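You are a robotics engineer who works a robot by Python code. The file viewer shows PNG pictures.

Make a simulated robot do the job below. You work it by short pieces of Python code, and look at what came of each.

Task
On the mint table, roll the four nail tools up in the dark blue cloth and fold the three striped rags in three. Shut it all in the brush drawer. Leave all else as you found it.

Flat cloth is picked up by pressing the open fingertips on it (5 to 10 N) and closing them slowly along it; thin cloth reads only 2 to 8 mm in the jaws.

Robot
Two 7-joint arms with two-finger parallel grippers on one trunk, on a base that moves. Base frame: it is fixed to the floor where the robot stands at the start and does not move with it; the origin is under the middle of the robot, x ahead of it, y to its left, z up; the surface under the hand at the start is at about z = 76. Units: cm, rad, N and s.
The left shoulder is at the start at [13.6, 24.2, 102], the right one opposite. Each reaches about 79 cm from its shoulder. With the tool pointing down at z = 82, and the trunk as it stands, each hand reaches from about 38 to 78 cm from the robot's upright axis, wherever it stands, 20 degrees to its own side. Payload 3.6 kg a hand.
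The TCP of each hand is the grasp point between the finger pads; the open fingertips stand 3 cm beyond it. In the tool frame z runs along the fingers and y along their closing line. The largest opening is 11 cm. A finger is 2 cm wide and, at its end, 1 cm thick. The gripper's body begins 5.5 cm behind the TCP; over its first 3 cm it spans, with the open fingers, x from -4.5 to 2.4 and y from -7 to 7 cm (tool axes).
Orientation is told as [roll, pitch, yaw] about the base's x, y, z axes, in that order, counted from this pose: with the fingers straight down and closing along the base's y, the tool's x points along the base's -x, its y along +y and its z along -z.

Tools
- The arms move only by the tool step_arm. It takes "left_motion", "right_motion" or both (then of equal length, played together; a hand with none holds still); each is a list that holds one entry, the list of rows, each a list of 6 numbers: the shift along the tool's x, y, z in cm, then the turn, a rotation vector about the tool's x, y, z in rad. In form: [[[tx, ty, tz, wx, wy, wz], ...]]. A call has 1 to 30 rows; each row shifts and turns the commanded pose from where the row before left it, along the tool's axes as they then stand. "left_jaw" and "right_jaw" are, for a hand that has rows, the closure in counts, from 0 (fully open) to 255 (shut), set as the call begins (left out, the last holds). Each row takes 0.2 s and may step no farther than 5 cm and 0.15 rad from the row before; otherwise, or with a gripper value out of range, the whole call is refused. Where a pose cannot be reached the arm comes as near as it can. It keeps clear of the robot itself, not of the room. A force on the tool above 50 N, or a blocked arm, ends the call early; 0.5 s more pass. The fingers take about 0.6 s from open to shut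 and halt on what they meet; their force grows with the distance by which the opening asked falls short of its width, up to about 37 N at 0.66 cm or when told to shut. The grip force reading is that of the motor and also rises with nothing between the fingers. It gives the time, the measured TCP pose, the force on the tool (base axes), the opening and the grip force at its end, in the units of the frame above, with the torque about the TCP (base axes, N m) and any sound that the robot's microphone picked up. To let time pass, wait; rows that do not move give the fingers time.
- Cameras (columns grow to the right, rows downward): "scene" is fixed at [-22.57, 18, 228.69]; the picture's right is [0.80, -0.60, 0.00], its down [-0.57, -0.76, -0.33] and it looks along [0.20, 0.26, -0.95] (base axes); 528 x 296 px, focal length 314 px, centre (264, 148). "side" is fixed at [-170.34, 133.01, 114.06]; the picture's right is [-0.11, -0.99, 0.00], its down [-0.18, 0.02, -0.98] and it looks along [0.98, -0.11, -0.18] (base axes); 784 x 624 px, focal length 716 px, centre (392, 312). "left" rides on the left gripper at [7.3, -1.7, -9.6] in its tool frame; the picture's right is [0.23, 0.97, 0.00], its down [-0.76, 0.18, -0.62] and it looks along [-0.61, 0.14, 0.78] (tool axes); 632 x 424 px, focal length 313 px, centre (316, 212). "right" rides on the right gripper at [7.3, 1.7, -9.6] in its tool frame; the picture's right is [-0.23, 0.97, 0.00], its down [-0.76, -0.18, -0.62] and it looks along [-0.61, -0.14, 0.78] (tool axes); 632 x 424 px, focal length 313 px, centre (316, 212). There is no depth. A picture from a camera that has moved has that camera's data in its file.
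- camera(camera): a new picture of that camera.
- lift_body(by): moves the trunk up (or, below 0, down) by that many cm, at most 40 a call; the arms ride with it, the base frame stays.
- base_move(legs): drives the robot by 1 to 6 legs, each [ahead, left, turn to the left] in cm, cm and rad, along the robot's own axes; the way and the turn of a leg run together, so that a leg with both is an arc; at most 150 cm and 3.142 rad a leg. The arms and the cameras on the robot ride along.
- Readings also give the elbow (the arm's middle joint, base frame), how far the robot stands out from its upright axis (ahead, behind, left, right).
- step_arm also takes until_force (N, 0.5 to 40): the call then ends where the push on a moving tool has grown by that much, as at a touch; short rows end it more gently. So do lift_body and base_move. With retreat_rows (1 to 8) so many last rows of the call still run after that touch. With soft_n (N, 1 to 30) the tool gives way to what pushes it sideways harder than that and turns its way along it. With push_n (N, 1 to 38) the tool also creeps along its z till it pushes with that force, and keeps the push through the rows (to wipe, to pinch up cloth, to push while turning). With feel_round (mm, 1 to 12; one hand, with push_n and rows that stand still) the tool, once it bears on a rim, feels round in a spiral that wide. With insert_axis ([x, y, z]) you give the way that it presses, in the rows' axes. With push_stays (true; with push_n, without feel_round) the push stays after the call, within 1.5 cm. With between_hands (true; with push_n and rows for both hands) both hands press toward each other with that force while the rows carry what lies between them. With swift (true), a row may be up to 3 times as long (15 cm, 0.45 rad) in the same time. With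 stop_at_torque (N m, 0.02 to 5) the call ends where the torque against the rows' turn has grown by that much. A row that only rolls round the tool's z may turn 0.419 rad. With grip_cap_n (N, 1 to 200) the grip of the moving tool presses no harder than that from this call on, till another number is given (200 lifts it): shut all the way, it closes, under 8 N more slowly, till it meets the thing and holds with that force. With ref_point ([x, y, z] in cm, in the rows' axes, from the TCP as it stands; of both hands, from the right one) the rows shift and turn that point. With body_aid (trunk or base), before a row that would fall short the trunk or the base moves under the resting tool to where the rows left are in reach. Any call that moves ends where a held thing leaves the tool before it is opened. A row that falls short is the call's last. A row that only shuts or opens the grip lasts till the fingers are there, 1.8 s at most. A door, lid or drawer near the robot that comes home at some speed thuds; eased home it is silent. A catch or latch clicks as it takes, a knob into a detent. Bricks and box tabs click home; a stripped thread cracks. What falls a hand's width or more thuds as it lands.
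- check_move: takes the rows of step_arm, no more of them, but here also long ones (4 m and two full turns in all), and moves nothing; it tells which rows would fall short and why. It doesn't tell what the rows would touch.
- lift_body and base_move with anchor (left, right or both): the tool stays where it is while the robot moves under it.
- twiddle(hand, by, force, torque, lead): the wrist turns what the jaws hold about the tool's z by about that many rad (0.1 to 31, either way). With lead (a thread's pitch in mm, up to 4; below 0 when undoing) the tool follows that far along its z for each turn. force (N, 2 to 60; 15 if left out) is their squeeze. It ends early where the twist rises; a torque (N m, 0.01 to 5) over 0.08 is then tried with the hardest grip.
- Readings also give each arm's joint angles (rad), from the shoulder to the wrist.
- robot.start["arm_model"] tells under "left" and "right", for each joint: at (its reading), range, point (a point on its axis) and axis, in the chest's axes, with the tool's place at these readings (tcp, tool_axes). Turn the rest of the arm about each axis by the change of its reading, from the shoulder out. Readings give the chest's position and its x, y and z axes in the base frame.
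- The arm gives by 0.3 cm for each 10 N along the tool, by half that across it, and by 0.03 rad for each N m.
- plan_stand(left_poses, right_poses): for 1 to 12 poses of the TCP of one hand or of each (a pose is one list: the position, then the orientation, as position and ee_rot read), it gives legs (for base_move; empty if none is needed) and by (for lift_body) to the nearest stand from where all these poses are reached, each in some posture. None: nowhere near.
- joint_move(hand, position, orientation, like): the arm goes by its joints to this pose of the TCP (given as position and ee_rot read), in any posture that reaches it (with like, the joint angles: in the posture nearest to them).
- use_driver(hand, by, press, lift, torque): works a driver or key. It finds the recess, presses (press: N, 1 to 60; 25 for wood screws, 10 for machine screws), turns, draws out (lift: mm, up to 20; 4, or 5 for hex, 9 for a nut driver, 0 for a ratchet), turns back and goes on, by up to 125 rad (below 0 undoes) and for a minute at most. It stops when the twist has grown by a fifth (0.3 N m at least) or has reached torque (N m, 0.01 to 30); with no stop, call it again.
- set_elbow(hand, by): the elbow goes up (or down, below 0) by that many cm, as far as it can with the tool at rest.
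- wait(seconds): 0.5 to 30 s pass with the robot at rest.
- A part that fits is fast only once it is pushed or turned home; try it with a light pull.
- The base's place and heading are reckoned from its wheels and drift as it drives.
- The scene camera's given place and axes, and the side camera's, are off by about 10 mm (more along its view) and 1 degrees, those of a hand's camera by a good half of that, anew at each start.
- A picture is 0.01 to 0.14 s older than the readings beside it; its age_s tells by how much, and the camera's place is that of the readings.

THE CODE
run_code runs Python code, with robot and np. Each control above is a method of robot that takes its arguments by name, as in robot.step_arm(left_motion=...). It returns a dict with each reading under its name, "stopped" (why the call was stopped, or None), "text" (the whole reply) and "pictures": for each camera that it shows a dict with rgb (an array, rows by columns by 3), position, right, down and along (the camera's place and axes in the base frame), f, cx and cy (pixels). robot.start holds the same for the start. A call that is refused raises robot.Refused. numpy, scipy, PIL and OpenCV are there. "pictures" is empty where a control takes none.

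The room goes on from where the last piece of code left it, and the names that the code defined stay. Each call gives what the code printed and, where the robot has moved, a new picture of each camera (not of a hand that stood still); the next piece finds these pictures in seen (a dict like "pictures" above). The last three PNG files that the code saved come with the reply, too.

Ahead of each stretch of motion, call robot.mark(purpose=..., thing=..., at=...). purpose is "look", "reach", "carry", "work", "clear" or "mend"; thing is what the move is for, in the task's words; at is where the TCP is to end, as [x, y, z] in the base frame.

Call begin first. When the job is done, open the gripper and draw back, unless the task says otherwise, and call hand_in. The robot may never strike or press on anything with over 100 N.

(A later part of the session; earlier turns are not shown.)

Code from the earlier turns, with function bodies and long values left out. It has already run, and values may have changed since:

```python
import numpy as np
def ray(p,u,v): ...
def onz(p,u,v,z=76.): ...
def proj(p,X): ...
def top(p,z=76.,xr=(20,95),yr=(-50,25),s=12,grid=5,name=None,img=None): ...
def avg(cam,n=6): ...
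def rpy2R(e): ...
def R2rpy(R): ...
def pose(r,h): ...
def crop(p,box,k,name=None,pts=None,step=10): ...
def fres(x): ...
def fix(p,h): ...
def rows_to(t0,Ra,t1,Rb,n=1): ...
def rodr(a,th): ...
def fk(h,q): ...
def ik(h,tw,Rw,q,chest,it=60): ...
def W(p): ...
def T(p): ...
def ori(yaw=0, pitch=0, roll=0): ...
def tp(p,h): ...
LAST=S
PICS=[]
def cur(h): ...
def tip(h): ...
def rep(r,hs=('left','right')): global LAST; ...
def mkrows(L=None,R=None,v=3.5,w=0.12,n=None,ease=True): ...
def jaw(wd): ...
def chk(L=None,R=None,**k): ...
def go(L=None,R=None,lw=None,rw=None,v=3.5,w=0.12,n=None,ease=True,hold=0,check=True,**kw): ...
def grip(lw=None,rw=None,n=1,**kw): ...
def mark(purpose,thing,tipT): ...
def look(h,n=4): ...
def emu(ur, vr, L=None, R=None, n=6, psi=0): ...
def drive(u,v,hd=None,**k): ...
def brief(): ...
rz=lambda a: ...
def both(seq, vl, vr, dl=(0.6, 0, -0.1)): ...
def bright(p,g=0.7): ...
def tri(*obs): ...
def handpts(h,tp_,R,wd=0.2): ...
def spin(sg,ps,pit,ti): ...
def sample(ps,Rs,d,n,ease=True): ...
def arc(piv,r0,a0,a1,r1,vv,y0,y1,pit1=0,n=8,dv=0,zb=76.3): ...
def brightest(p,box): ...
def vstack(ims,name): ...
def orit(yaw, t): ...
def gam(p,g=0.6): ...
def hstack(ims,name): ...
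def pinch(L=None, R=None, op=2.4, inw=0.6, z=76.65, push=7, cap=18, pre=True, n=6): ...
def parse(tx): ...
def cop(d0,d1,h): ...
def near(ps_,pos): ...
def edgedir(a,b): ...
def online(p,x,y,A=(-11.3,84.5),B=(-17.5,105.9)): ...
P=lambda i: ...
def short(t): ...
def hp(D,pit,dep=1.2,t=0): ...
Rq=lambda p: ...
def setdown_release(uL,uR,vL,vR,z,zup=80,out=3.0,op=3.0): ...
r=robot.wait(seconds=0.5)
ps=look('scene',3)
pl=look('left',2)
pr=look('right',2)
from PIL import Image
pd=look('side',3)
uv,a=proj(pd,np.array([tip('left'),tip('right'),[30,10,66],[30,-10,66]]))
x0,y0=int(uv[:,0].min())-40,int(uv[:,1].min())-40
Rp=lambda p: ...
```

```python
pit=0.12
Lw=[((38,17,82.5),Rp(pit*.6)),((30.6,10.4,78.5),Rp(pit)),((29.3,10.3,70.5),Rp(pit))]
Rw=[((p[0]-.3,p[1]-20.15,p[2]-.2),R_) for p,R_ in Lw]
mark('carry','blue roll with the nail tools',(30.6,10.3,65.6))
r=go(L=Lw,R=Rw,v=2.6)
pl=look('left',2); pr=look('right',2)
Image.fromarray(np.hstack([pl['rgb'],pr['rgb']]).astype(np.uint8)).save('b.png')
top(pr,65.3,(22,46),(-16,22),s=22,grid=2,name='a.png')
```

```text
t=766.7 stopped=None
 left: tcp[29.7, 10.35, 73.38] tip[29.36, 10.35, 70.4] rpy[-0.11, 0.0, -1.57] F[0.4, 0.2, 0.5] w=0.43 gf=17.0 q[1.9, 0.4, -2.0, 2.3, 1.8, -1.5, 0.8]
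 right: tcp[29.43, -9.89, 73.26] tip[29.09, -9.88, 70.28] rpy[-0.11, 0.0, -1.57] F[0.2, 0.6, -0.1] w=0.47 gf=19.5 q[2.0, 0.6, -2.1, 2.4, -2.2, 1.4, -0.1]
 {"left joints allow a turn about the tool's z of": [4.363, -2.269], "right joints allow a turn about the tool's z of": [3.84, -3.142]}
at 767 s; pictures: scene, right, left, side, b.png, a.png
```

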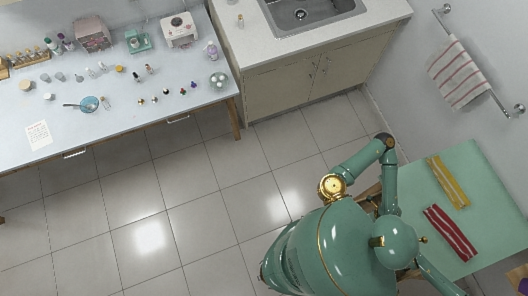

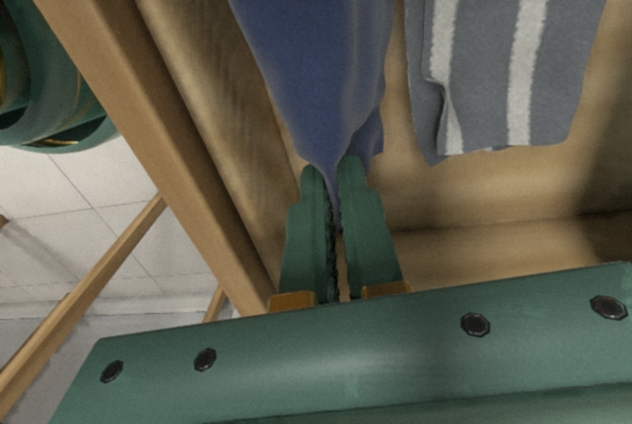

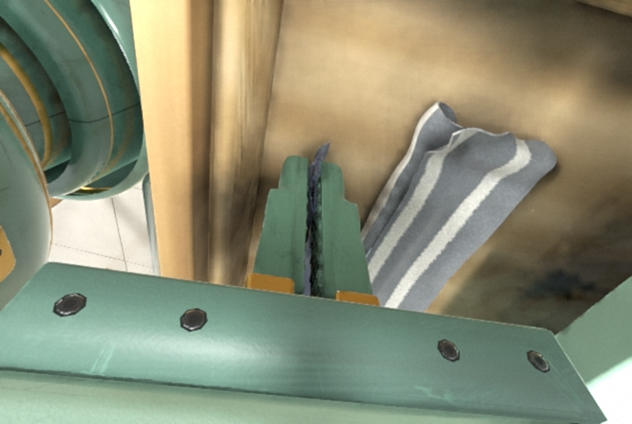

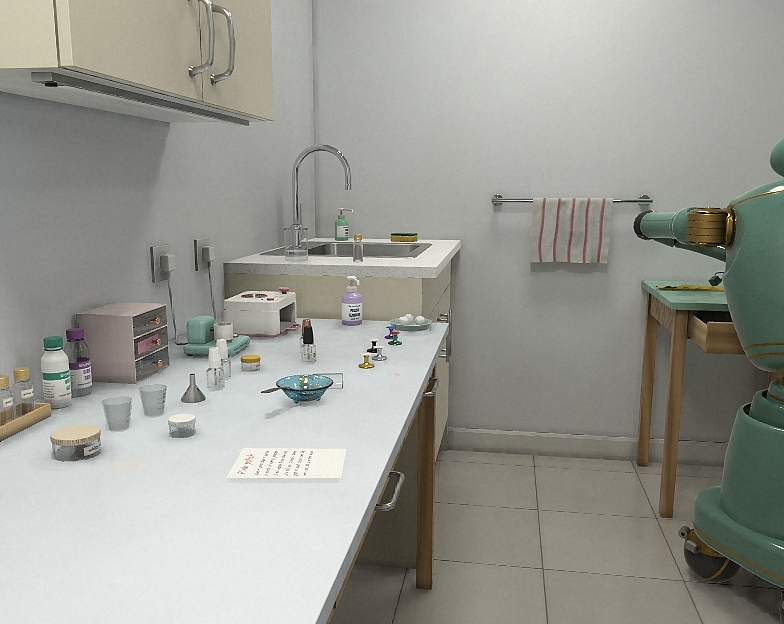

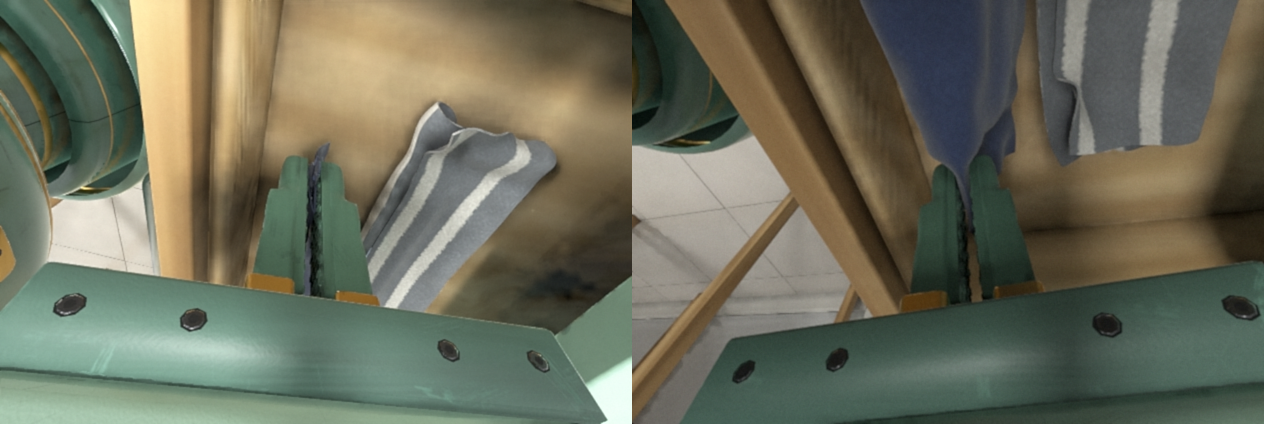

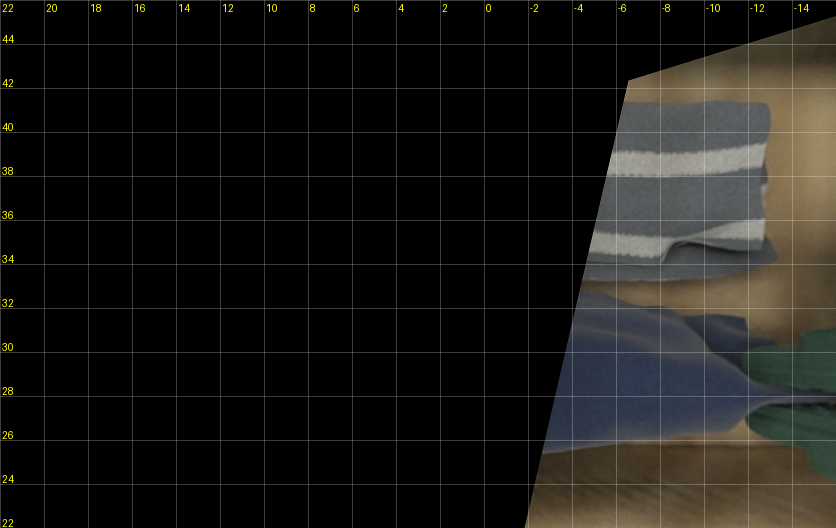

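```python
Lw=[((28.5,10.3,68.4),None),((30.0,10.3,67.2),None),((30.9,10.25,66.1),None)]
Rw=[((p[0]-.35,-p[1]+.45,p[2]-.1),None) for p,R_ in Lw]
r=go(L=Lw,R=Rw,v=0.9,until_force=4)
pl=look('left',2); pr=look('right',2)
Image.fromarray(np.hstack([pl['rgb'],pr['rgb']]).astype(np.uint8)).save('b.png')
top(pr,65.8,(22,46),(-16,2),s=30,grid=2,name='a.png')
```

```text
t=769.8 stopped=None
 left: tcp[31.27, 10.19, 69.11] tip[30.92, 10.19, 66.13] rpy[-0.11, 0.0, -1.57] F[-0.1, 0.2, 0.1] w=0.43 gf=17.3 q[1.8, 0.4, -2.0, 2.2, 1.7, -1.5, 0.7]
 right: tcp[30.83, -9.8, 68.95] tip[30.49, -9.79, 65.97] rpy[-0.11, 0.0, -1.57] F[-0.1, 0.2, -0.3] w=0.47 gf=19.7 q[1.9, 0.6, -2.1, 2.3, -2.3, 1.4, -0.2]
 {"left joints allow a turn about the tool's z of": [3.84, -2.269], "right joints allow a turn about the tool's z of": [3.84, -3.142]}
at 770 s; pictures: scene, right, left, side, b.png, a.png
```

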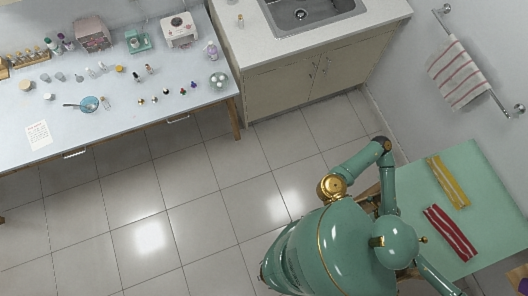

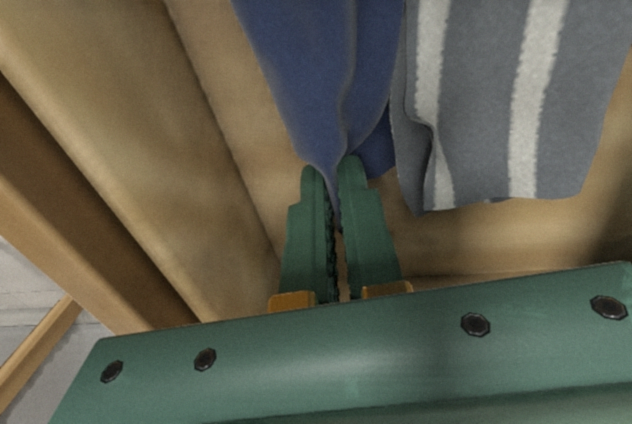

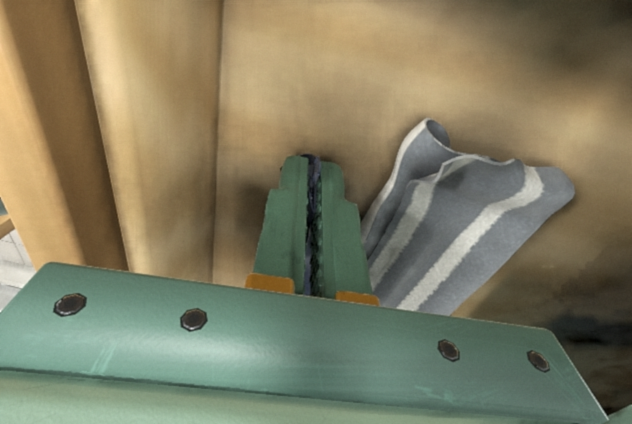

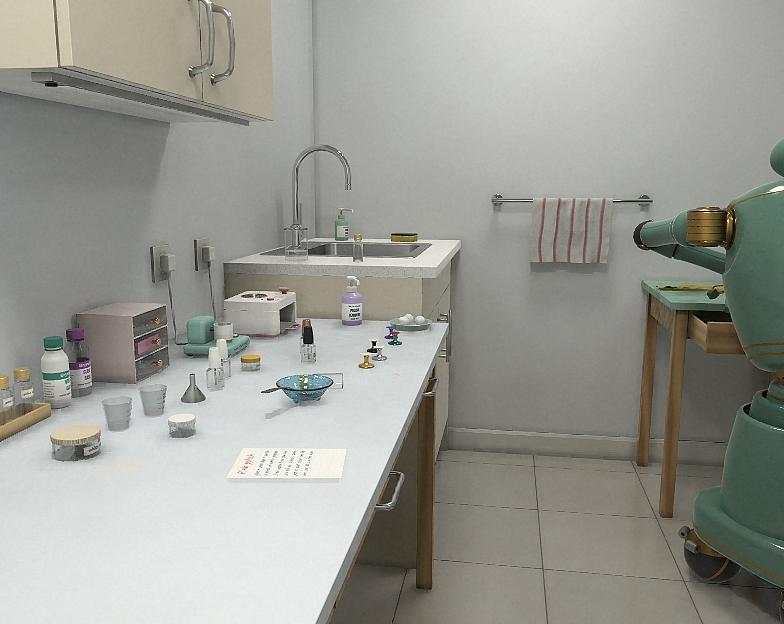

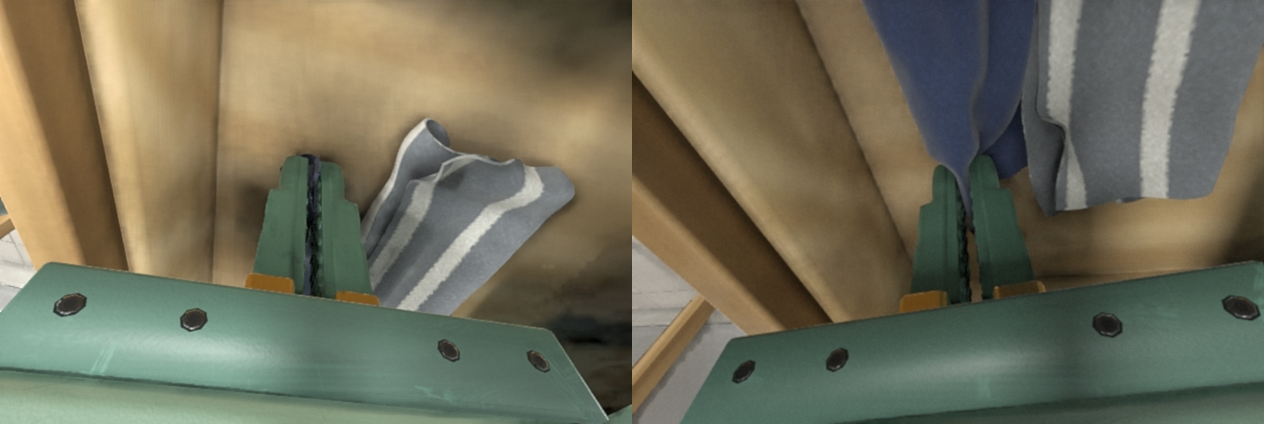

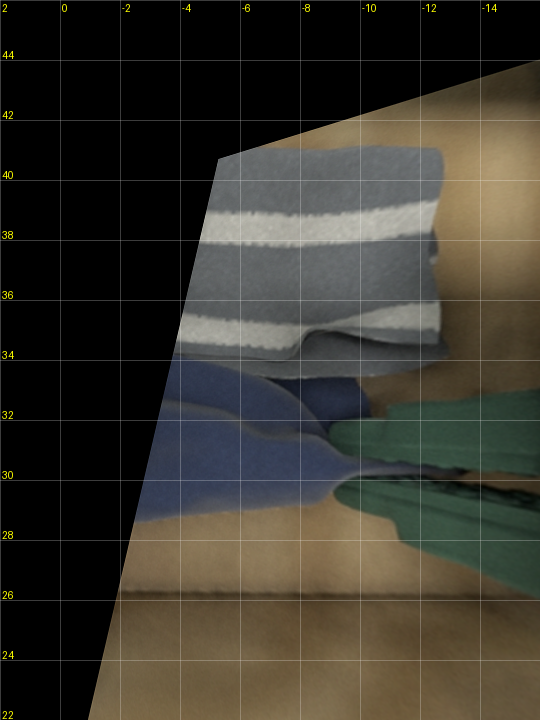

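```python
r=go(L=[((29.6,10.1,65.8),None)],R=[((29.2,-9.7,65.7),None)],n=3,until_force=4)
mark('clear','blue roll with the nail tools',(30.5,12.5,76))
r=grip(lw=2.6,rw=2.6,n=3,grip_cap_n=200)
pr=look('right',2); pl=look('left',2)
Image.fromarray(np.hstack([pl['rgb'],pr['rgb']]).astype(np.uint8)).save('b.png')
```

```text
t=770.8 stopped=None
 left: tcp[29.89, 10.08, 68.83] tip[29.55, 10.08, 65.85] rpy[-0.11, 0.0, -1.57] F[0.3, 0.2, 0.2] w=0.43 gf=17.3 q[1.8, 0.4, -2.0, 2.2, 1.7, -1.5, 0.8]
 right: tcp[29.55, -9.77, 68.66] tip[29.21, -9.77, 65.68] rpy[-0.11, 0.0, -1.57] F[0.3, 0.2, 0.0] w=0.47 gf=19.2 q[1.8, 0.6, -2.1, 2.3, -2.3, 1.4, -0.1]
 {"left joints allow a turn about the tool's z of": [3.84, -2.269], "right joints allow a turn about the tool's z of": [3.665, -3.316]}
t=772.1 stopped=None
 left: tcp[29.92, 10.11, 68.84] tip[29.58, 10.11, 65.86] rpy[-0.11, 0.0, -1.57] F[0.6, 0.4, 0.4] w=2.64 gf=0.0 q[1.8, 0.4, -2.0, 2.2, 1.7, -1.5, 0.8]
 right: tcp[29.51, -9.71, 68.7] tip[29.17, -9.7, 65.72] rpy[-0.11, 0.0, -1.57] F[0.4, 0.3, 0.0] w=2.54 gf=0.0 q[1.8, 0.6, -2.1, 2.3, -2.3, 1.4, -0.1]
 {'left_mean force': [0.56, 0.12, 0.2], 'right_mean force': [0.33, 0.12, 0.09], "left joints allow a turn about the tool's z of": [3.84, -2.269], "right joints allow a turn about the tool's z of": [3.665, -3.316]}
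at 772 s; pictures: scene, right, left, side, b.png
```

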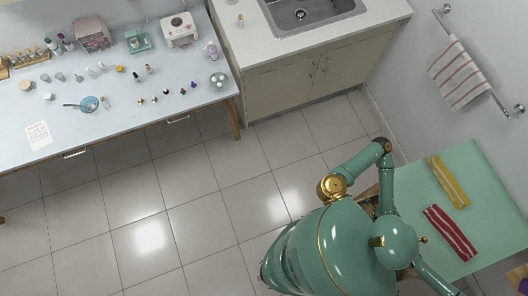

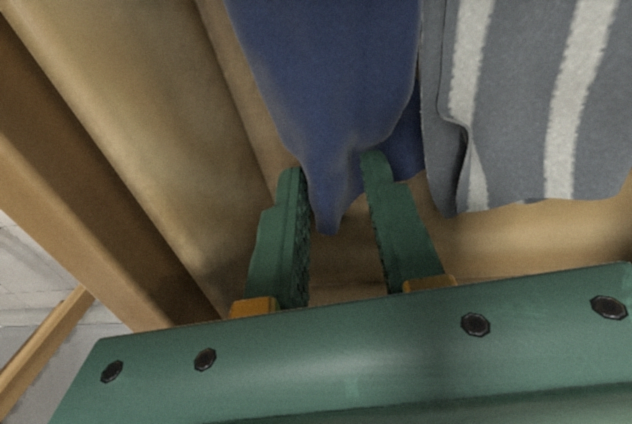

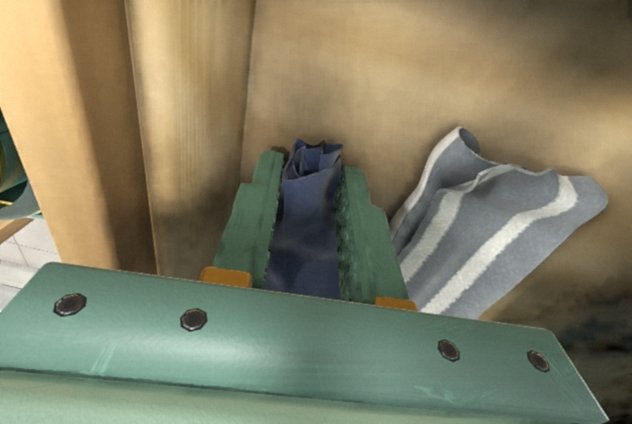

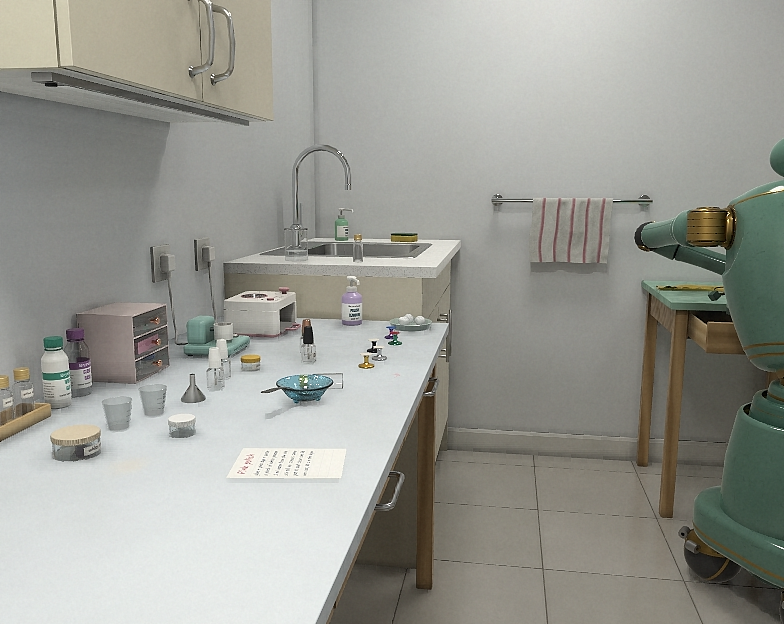

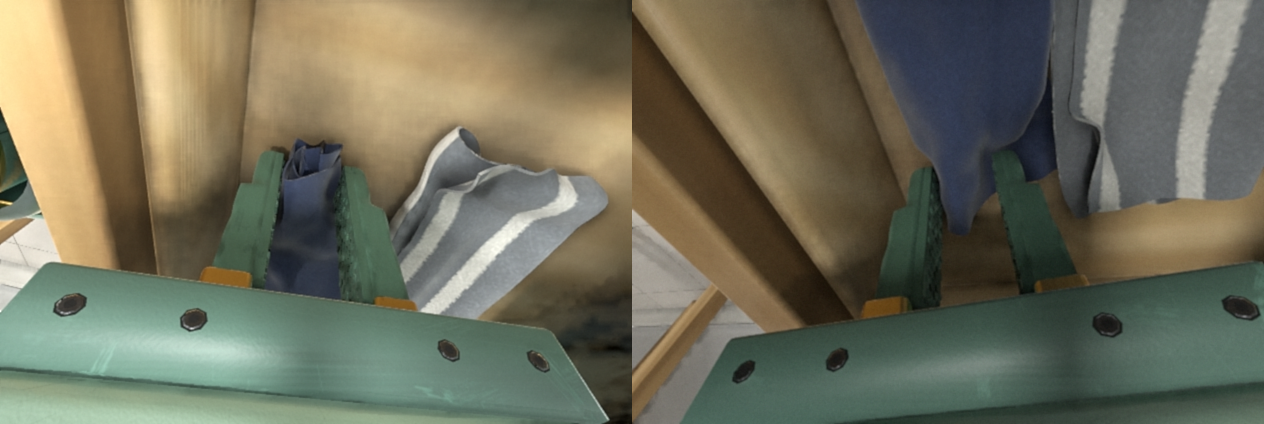

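```python
ps=look('scene',6)
top(ps,76.5,(38,84),(-30,32),s=16,grid=2,name='a.png')
# earlier right hand picture of the red strip's left end
idx=[i for i,(h,p) in enumerate(PICS) if h=='right'][-4]
top(PICS[idx][1],76.6,(46,72),(-8,14),s=30,grid=2,name='b.png')
```

```text
at 772 s; pictures: a.png, b.png
```

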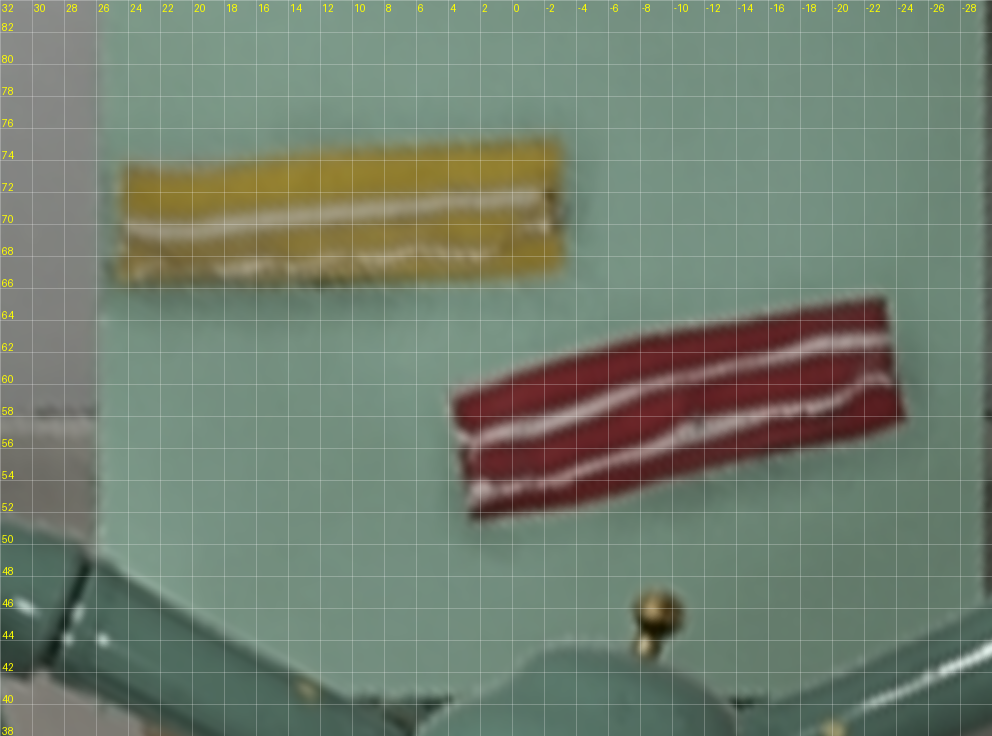

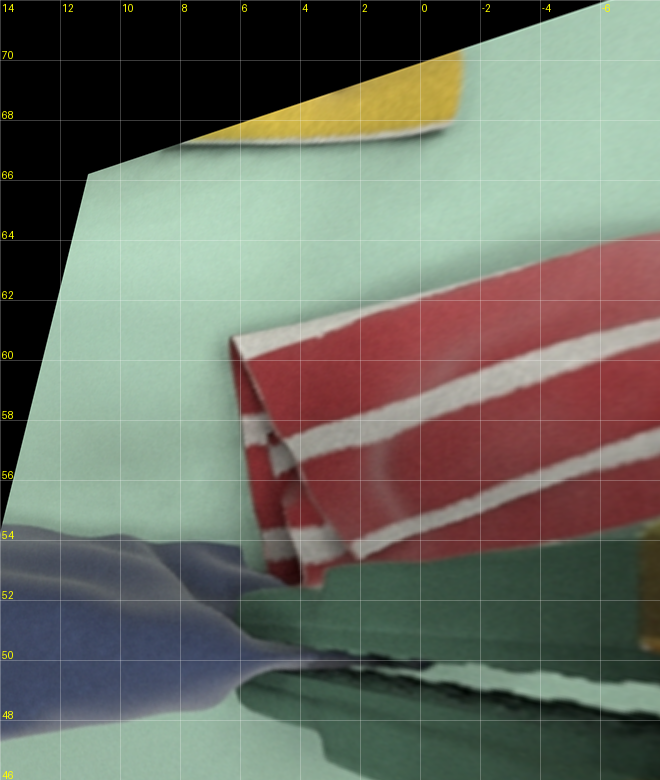

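```python
RLr=ori(0.22,-0.1,-0.07); RRr=ori(0.03,-0.1,0.07)
Lw=[((29.7,11.8,67.0),None),((30.5,12.5,74),None),((34,12,81),ori(-1.2,0.05,0)),((46,8,84),ori(-0.3,-0.05,-0.04)),((56.8,4.6,83),RLr)]
Rw=[((29.3,-11.4,66.9),None),((30.1,-12.2,74),None),((34,-13.5,81),ori(-1.25,0.05,0)),((48,-18,84),ori(-0.45,-0.05,0.04)),((61.8,-20.2,83),RRr)]
print(chk(Lw,Rw,v=3.2))
mark('clear','blue roll with the nail tools',(30.5,12.5,76))
r=go(L=[Lw[0],((30.6,12.5,76),None)],R=[Rw[0],((30.2,-12.2,76),None)],lw=3.4,rw=3.4,v=2.5)
pr=look('right',2); pl=look('left',2)
hstack([top(pl,66.5,(24,44),(0,20),s=28,grid=2),top(pr,66.5,(24,44),(-18,2),s=28,grid=2)],'a.png')
```

```text
19 rows: every row is in reach
t=774.4 stopped=None
 left: tcp[30.93, 12.48, 78.95] tip[30.59, 12.48, 75.97] rpy[-0.11, -0.0, -1.57] F[-0.0, 0.5, 0.0] w=3.44 gf=0.1 q[2.1, 0.5, -1.9, 2.4, 2.0, -1.5, 0.7]
 right: tcp[30.74, -12.14, 78.92] tip[30.4, -12.14, 75.94] rpy[-0.12, 0.0, -1.57] F[0.1, 0.2, -0.1] w=3.44 gf=0.1 q[2.1, 0.7, -2.0, 2.5, -2.0, 1.5, -0.3]
 {"left joints allow a turn about the tool's z of": [4.363, -3.142], "right joints allow a turn about the tool's z of": [4.014, -2.793]}
at 774 s; pictures: scene, right, left, side, a.png
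```

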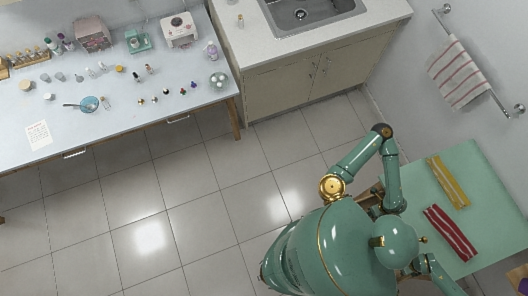

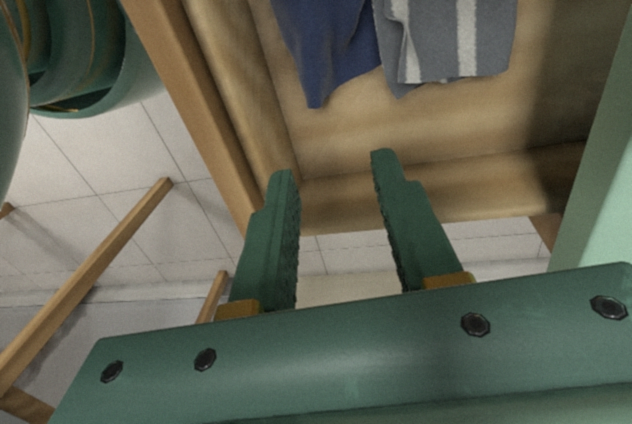

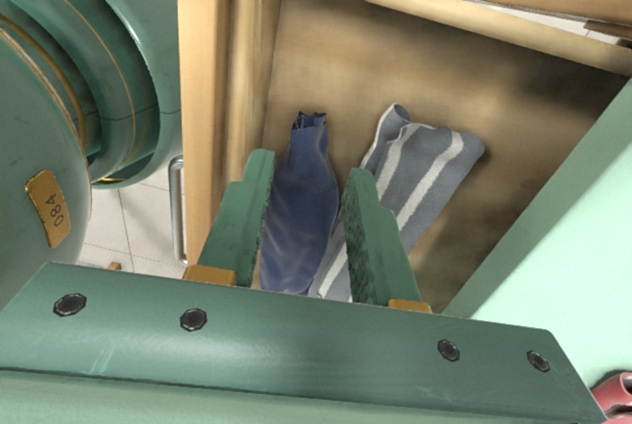

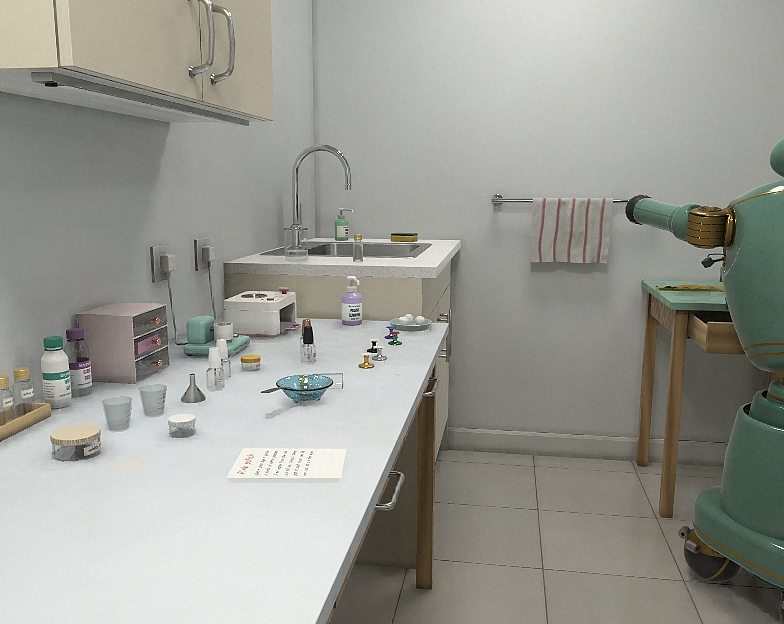

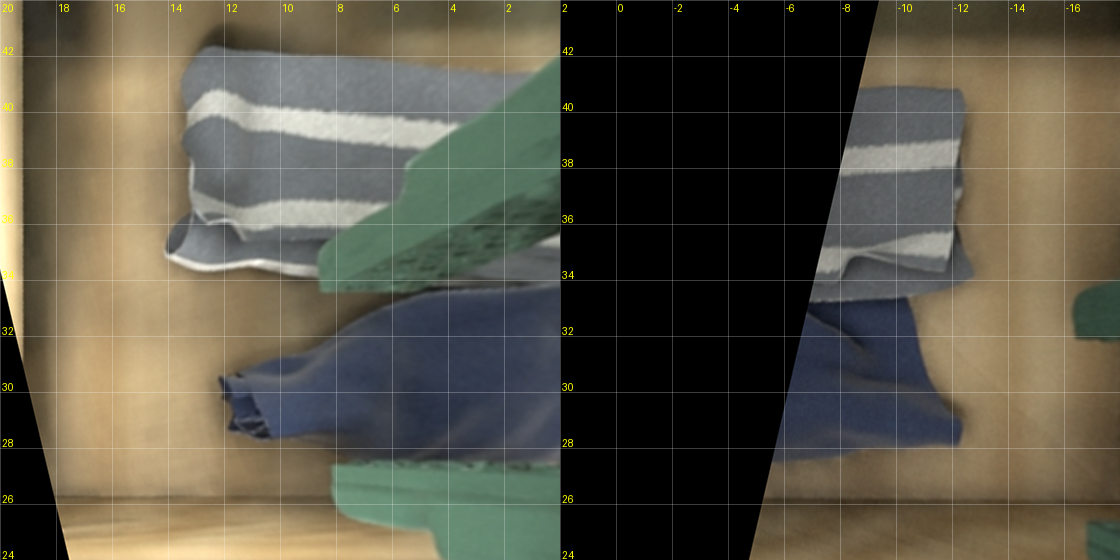

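```python
mark('reach','red striped rag',(56.8,4.4,76.8))
Lw=[((34,12,81.5),ori(-1.25,0.05,0)),((46,8,84),ori(-0.35,-0.05,-0.04)),((56.6,4.6,82),RLr)]
Rw=[((34,-13.5,81.5),ori(-1.3,0.05,0)),((48,-18,84),ori(-0.5,-0.05,0.04)),((61.8,-20.2,82),RRr)]
r=go(L=Lw,R=Rw,lw=4.2,rw=4.2,v=3.4)
pr=look('right',3); pl=look('left',3)
hstack([top(pl,76.7,(48,68),(-6,14),s=30,grid=2),top(pr,76.7,(52,72),(-30,-10),s=30,grid=2)],'a.png')
```

```text
t=778.4 stopped=None
 left: tcp[56.32, 4.9, 84.9] tip[56.61, 4.7, 81.92] rpy[-0.09, -0.08, 0.22] F[-0.2, 0.3, 0.6] w=4.22 gf=0.1 q[2.3, 0.2, -2.0, 1.4, 2.3, -1.4, 1.7]
 right: tcp[61.5, -20.41, 84.86] tip[61.8, -20.2, 81.88] rpy[0.06, -0.1, 0.02] F[0.4, 0.2, 0.1] w=4.15 gf=0.0 q[2.2, 0.6, -2.1, 1.4, -1.7, 1.4, -2.9]
 {"left joints allow a turn about the tool's z of": [5.411, -1.745], "right joints allow a turn about the tool's z of": [5.934, 0.0]}
at 778 s; pictures: scene, right, left, side, a.png
```

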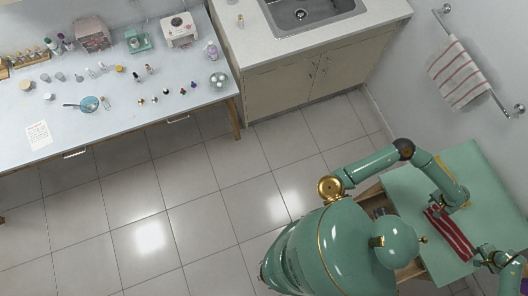

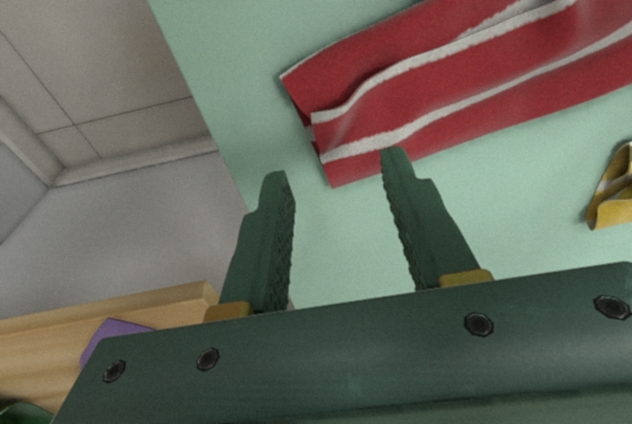

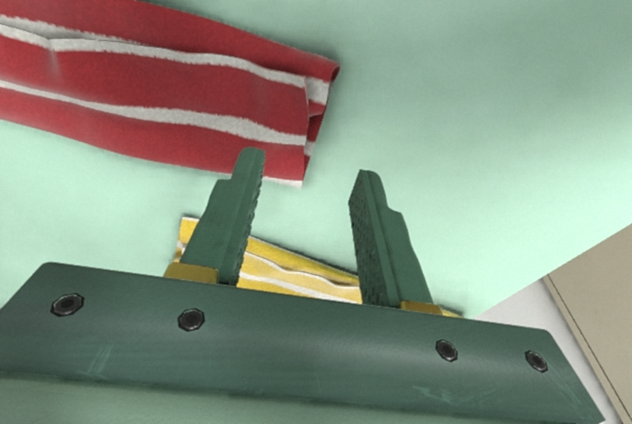

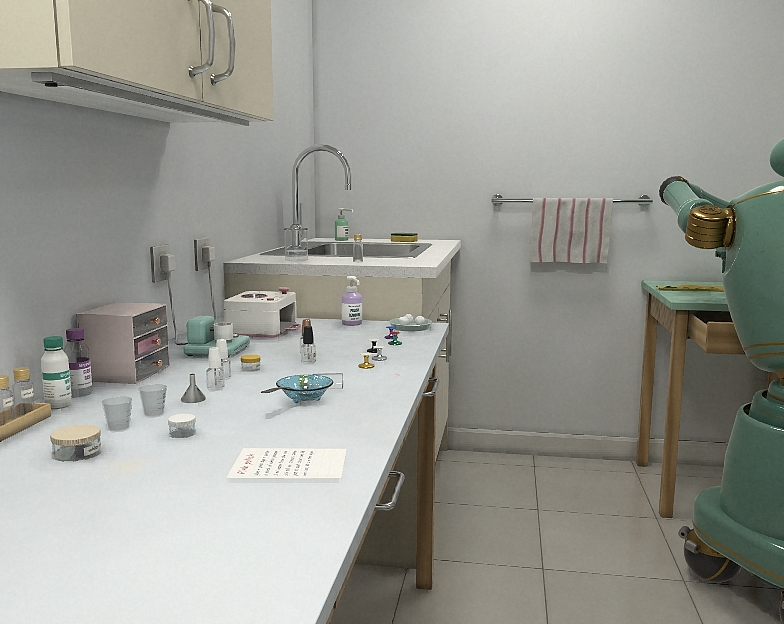

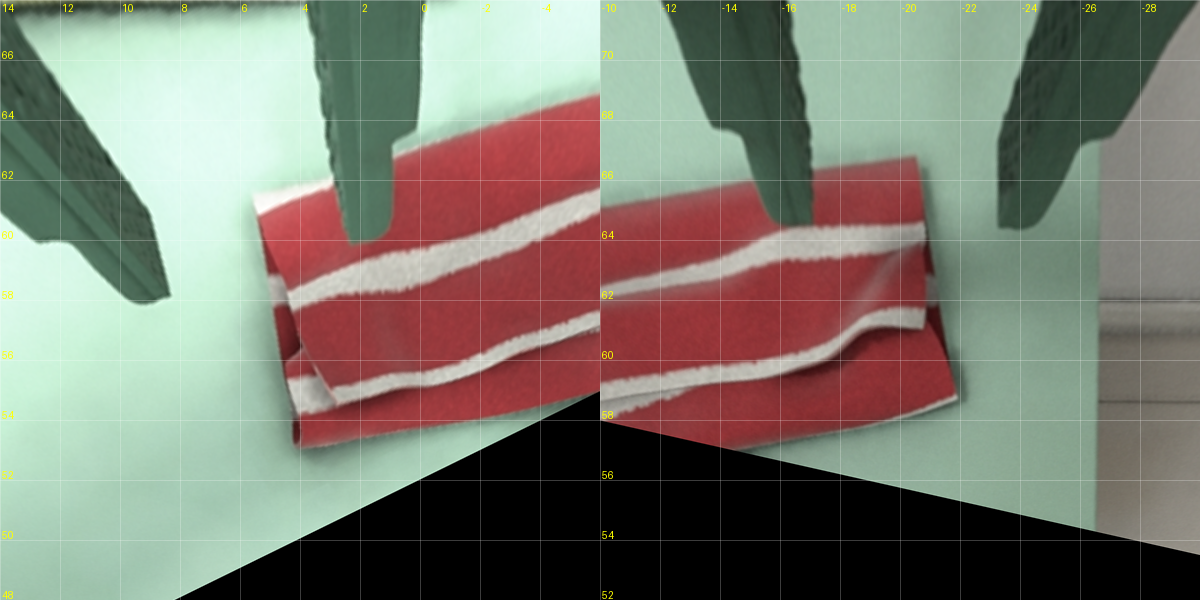

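```python
RLr=ori(0.19,-0.1,-0.07); RRr=ori(0.0,-0.1,0.07)
r=pinch(L=((57.7,3.5),RLr,(0.2,-1)),R=((62.65,-19.95),RRr,(-0.1,1)),op=4.2,inw=1.8,z=76.8,push=8,cap=20)
pr=look('right',2); pl=look('left',2)
Image.fromarray(np.hstack([pl['rgb'],pr['rgb']]).astype(np.uint8)).save('b.png')
```

```text
t=779.7 stopped=None
 left: tcp[57.41, 3.72, 79.8] tip[57.7, 3.5, 76.82] rpy[-0.09, -0.08, 0.2] F[0.5, -0.3, 1.1] w=4.22 gf=0.1 q[2.1, 0.1, -2.1, 1.3, 2.2, -1.3, 1.7]
 right: tcp[62.31, -20.15, 79.82] tip[62.61, -19.93, 76.84] rpy[0.07, -0.1, -0.0] F[0.3, 0.5, 1.0] w=4.15 gf=0.0 q[2.1, 0.6, -2.0, 1.3, -1.7, 1.4, -2.9]
 {"left joints allow a turn about the tool's z of": [4.887, -1.745], "right joints allow a turn about the tool's z of": [5.934, 0.0]}
t=780.6 stopped=None
 left: tcp[57.44, 3.64, 79.62] tip[57.73, 3.44, 76.64] rpy[-0.09, -0.08, 0.2] F[-0.0, -0.3, 7.3] w=4.22 gf=0.1 q[2.1, 0.1, -2.1, 1.3, 2.2, -1.3, 1.7]
 right: tcp[62.34, -20.2, 79.62] tip[62.65, -19.99, 76.64] rpy[0.07, -0.11, -0.0] F[1.5, -1.0, 7.9] w=4.19 gf=0.7 q[2.1, 0.6, -2.0, 1.3, -1.7, 1.3, -2.9]
 {'left_mean force': [-0.09, -0.06, 5.02], 'right_mean force': [1.26, -0.5, 3.57], "left joints allow a turn about the tool's z of": [4.887, -1.745], "right joints allow a turn about the tool's z of": [5.934, 0.0]}
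t=782.7 stopped=None
 left: tcp[57.77, 1.74, 79.61] tip[58.09, 1.51, 76.64] rpy[-0.1, -0.09, 0.2] F[-0.4, 0.4, 6.8] w=0.4 gf=23.8 q[2.1, 0.1, -2.0, 1.3, 2.2, -1.3, 1.7]
 right: tcp[62.15, -18.37, 79.65] tip[62.46, -18.14, 76.67] rpy[0.08, -0.1, -0.01] F[0.3, -2.1, 9.4] w=0.37 gf=26.6 q[2.1, 0.6, -2.0, 1.3, -1.7, 1.3, -2.8]
 {'left_mean force': [-0.2, 0.27, 7.26], 'right_mean force': [0.09, -1.54, 8.25], "left joints allow a turn about the tool's z of": [4.887, -1.745], "right joints allow a turn about the tool's z of": [5.934, -0.175]}
at 783 s; pictures: scene, right, left, side, b.png
```

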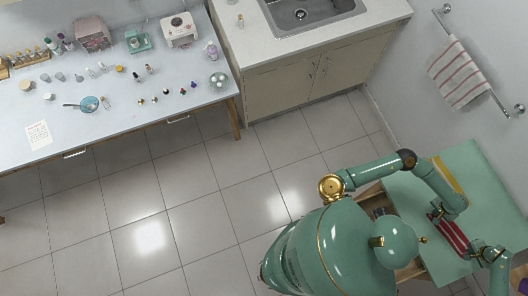

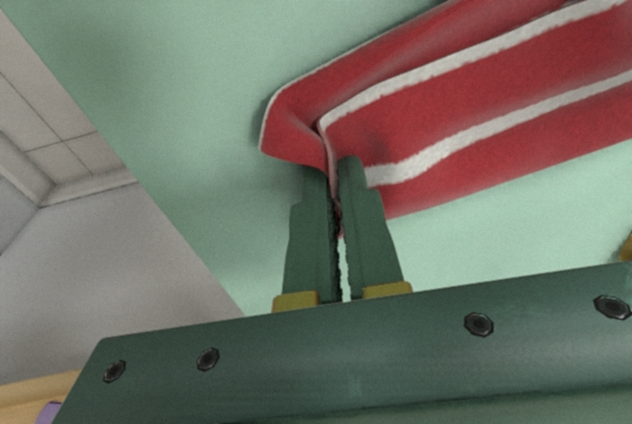

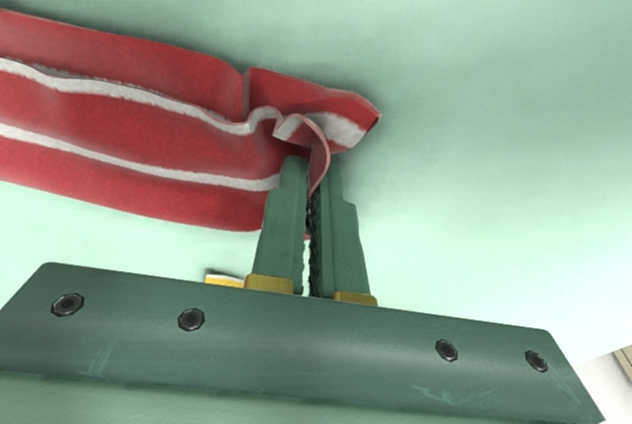

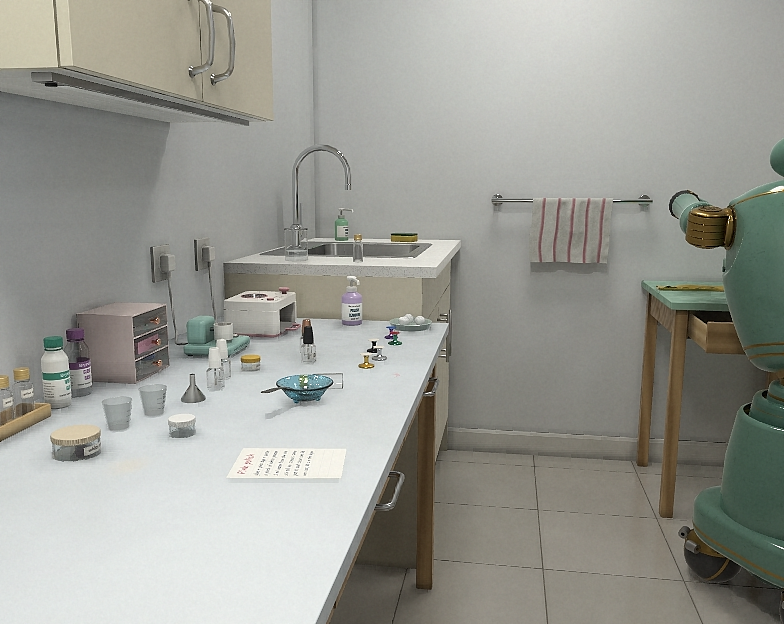

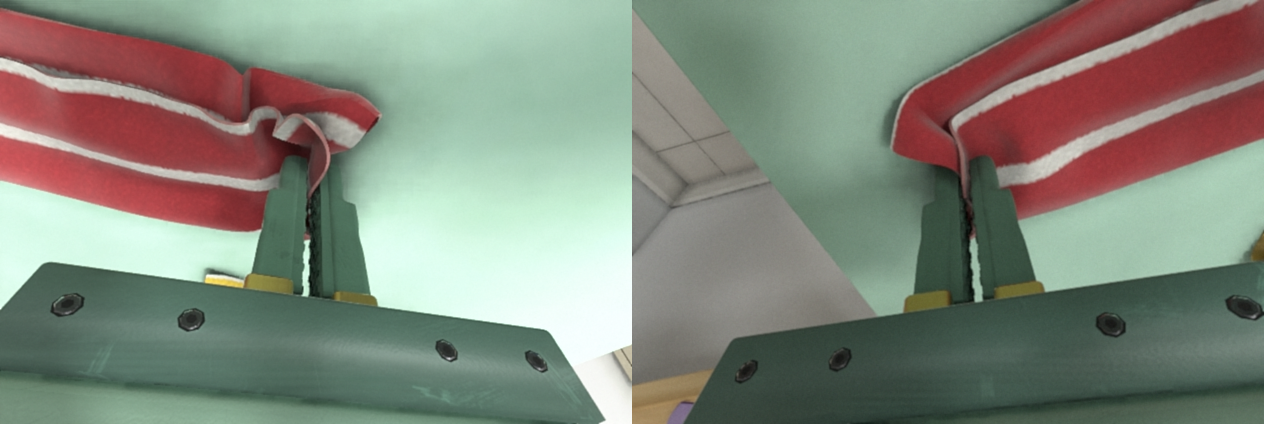

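```python
mark('carry','red striped rag',(38.3,10.3,66.5))
r=go(L=[((57.9,1.8,80.8),None)],R=[((62.3,-18.0,80.8),None)],v=1.6)
pr=look('right',2); pl=look('left',2)
Image.fromarray(np.hstack([pl['rgb'],pr['rgb']]).astype(np.uint8)).save('b.png')
ps=look('scene',3); top(ps,79,(44,76),(-30,14),s=16,grid=2,name='a.png')
```

```text
t=784.0 stopped=None
 left: tcp[57.68, 2.08, 83.4] tip[57.98, 1.88, 80.42] rpy[-0.09, -0.08, 0.2] F[0.3, -0.1, 0.0] w=0.4 gf=18.7 q[2.2, 0.1, -2.0, 1.3, 2.3, -1.4, 1.7]
 right: tcp[62.05, -18.17, 83.36] tip[62.36, -17.94, 80.38] rpy[0.08, -0.1, -0.01] F[0.3, 0.3, -0.1] w=0.37 gf=18.9 q[2.2, 0.6, -2.0, 1.4, -1.7, 1.4, -2.8]
 {"left joints allow a turn about the tool's z of": [5.061, -1.745], "right joints allow a turn about the tool's z of": [5.934, -0.175]}
at 784 s; pictures: scene, right, left, side, b.png, a.png
```

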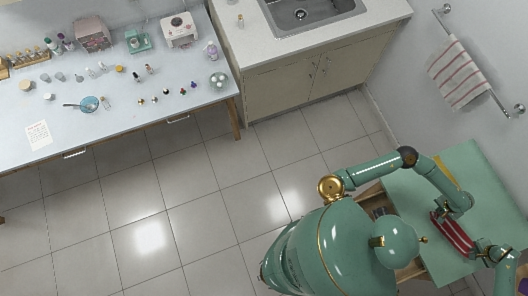

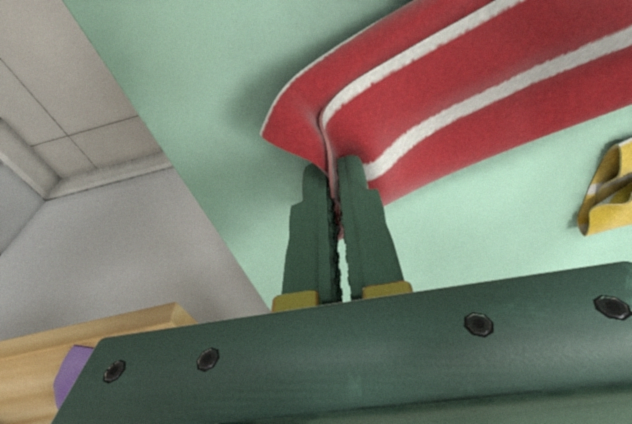

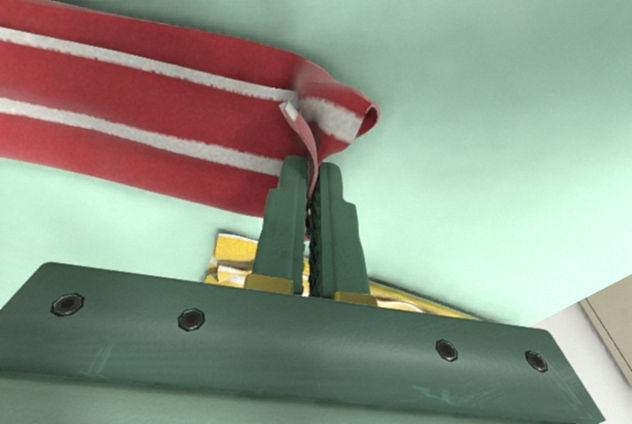

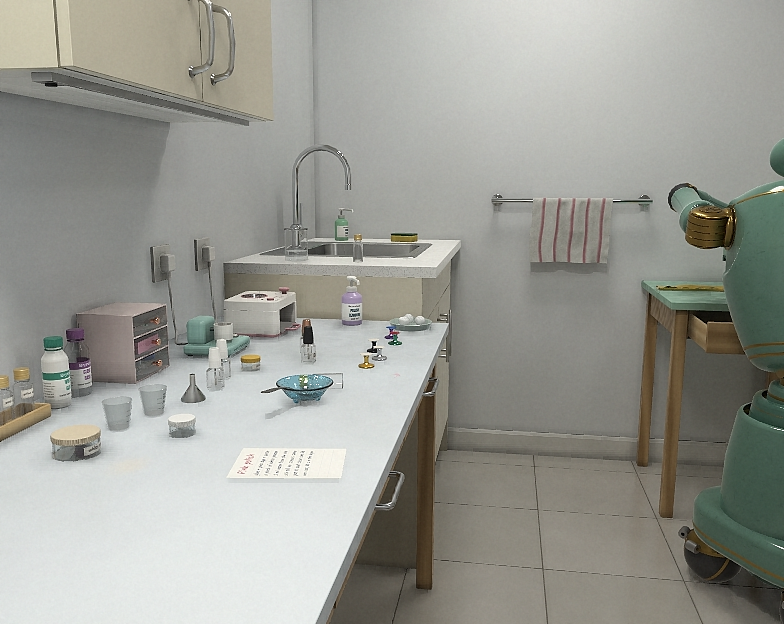

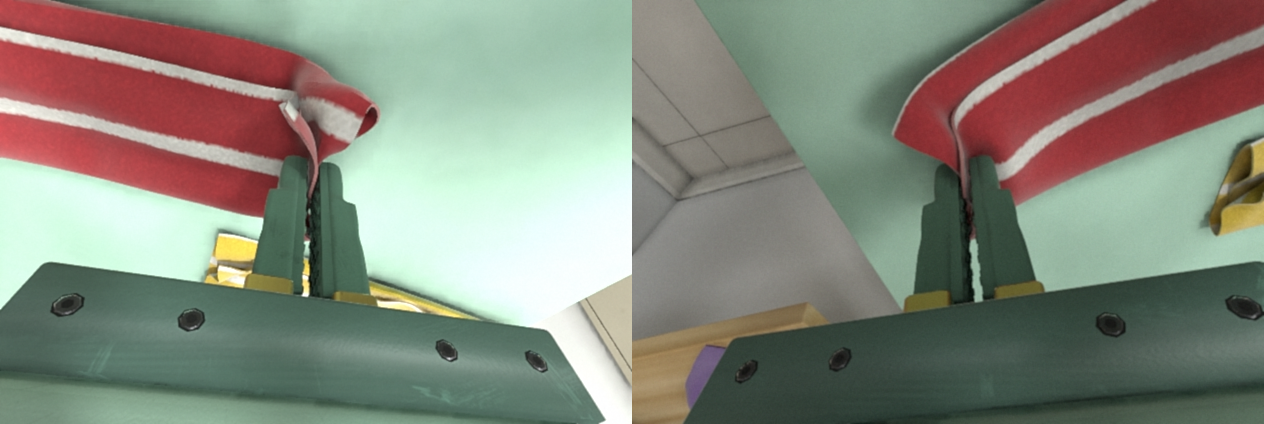

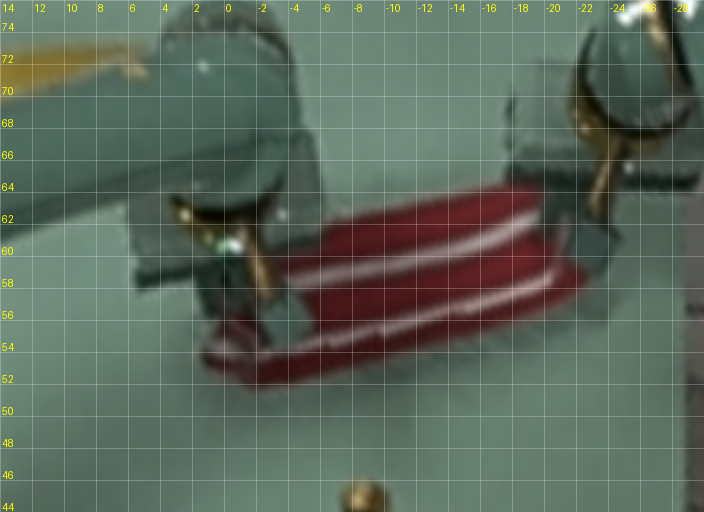

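```python
RLd=ori(-0.02,-0.24,-0.07); RRd=ori(-0.12,-0.26,0.07)
Lw=[((48,6.4,82.3),ori(0.08,-0.17,-0.07)),((38.5,9.9,81.3),RLd),((36.9,10.4,77),RLd),((37.2,10.4,72),RLd),((38.3,10.4,69.0),RLd)]
Rw=[((49.8,-13.65,82.3),ori(-0.06,-0.18,0.07)),((38.2,-10.2,81.3),RRd),((36.4,-9.7,77),RRd),((36.7,-9.7,72),RRd),((37.7,-9.7,68.9),RRd)]
print(chk(Lw,Rw,v=2.8))
r=go(L=Lw,R=Rw,v=2.6)
pr=look('right',2); pl=look('left',2)
hstack([top(pl,66.3,(24,46),(-2,20),s=28,grid=2),top(pr,66.3,(24,46),(-20,2),s=28,grid=2)],'a.png')
```

```text
15 rows: right hand would fall short: row 11 (row 11: joint 4 at its end (1 is at the shoulder); short by 3.0 cm and 0.0 rad; another posture of the arm reaches the last pose; with body_aid the robot looks for a place from which the rows are in reach)
Traceback (most recent call last):
  File "code258", line 5, in <module>
    r=go(L=Lw,R=Rw,v=2.6)
  File "code6", line 64, in go
    if 'short' in tx: raise RuntimeError(tx)
                      ^^^^^^^^^^^^^^^^^^^^^^
RuntimeError: right hand would fall short: row 11, 12 (row 11: joint 4 at its end (1 is at the shoulder); short by 0.6 cm and 0.0 rad; another posture of the arm reaches the last pose; with body_aid the robot looks for a place from which the rows are in reach)
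at 784 s; pictures: scene, side
```

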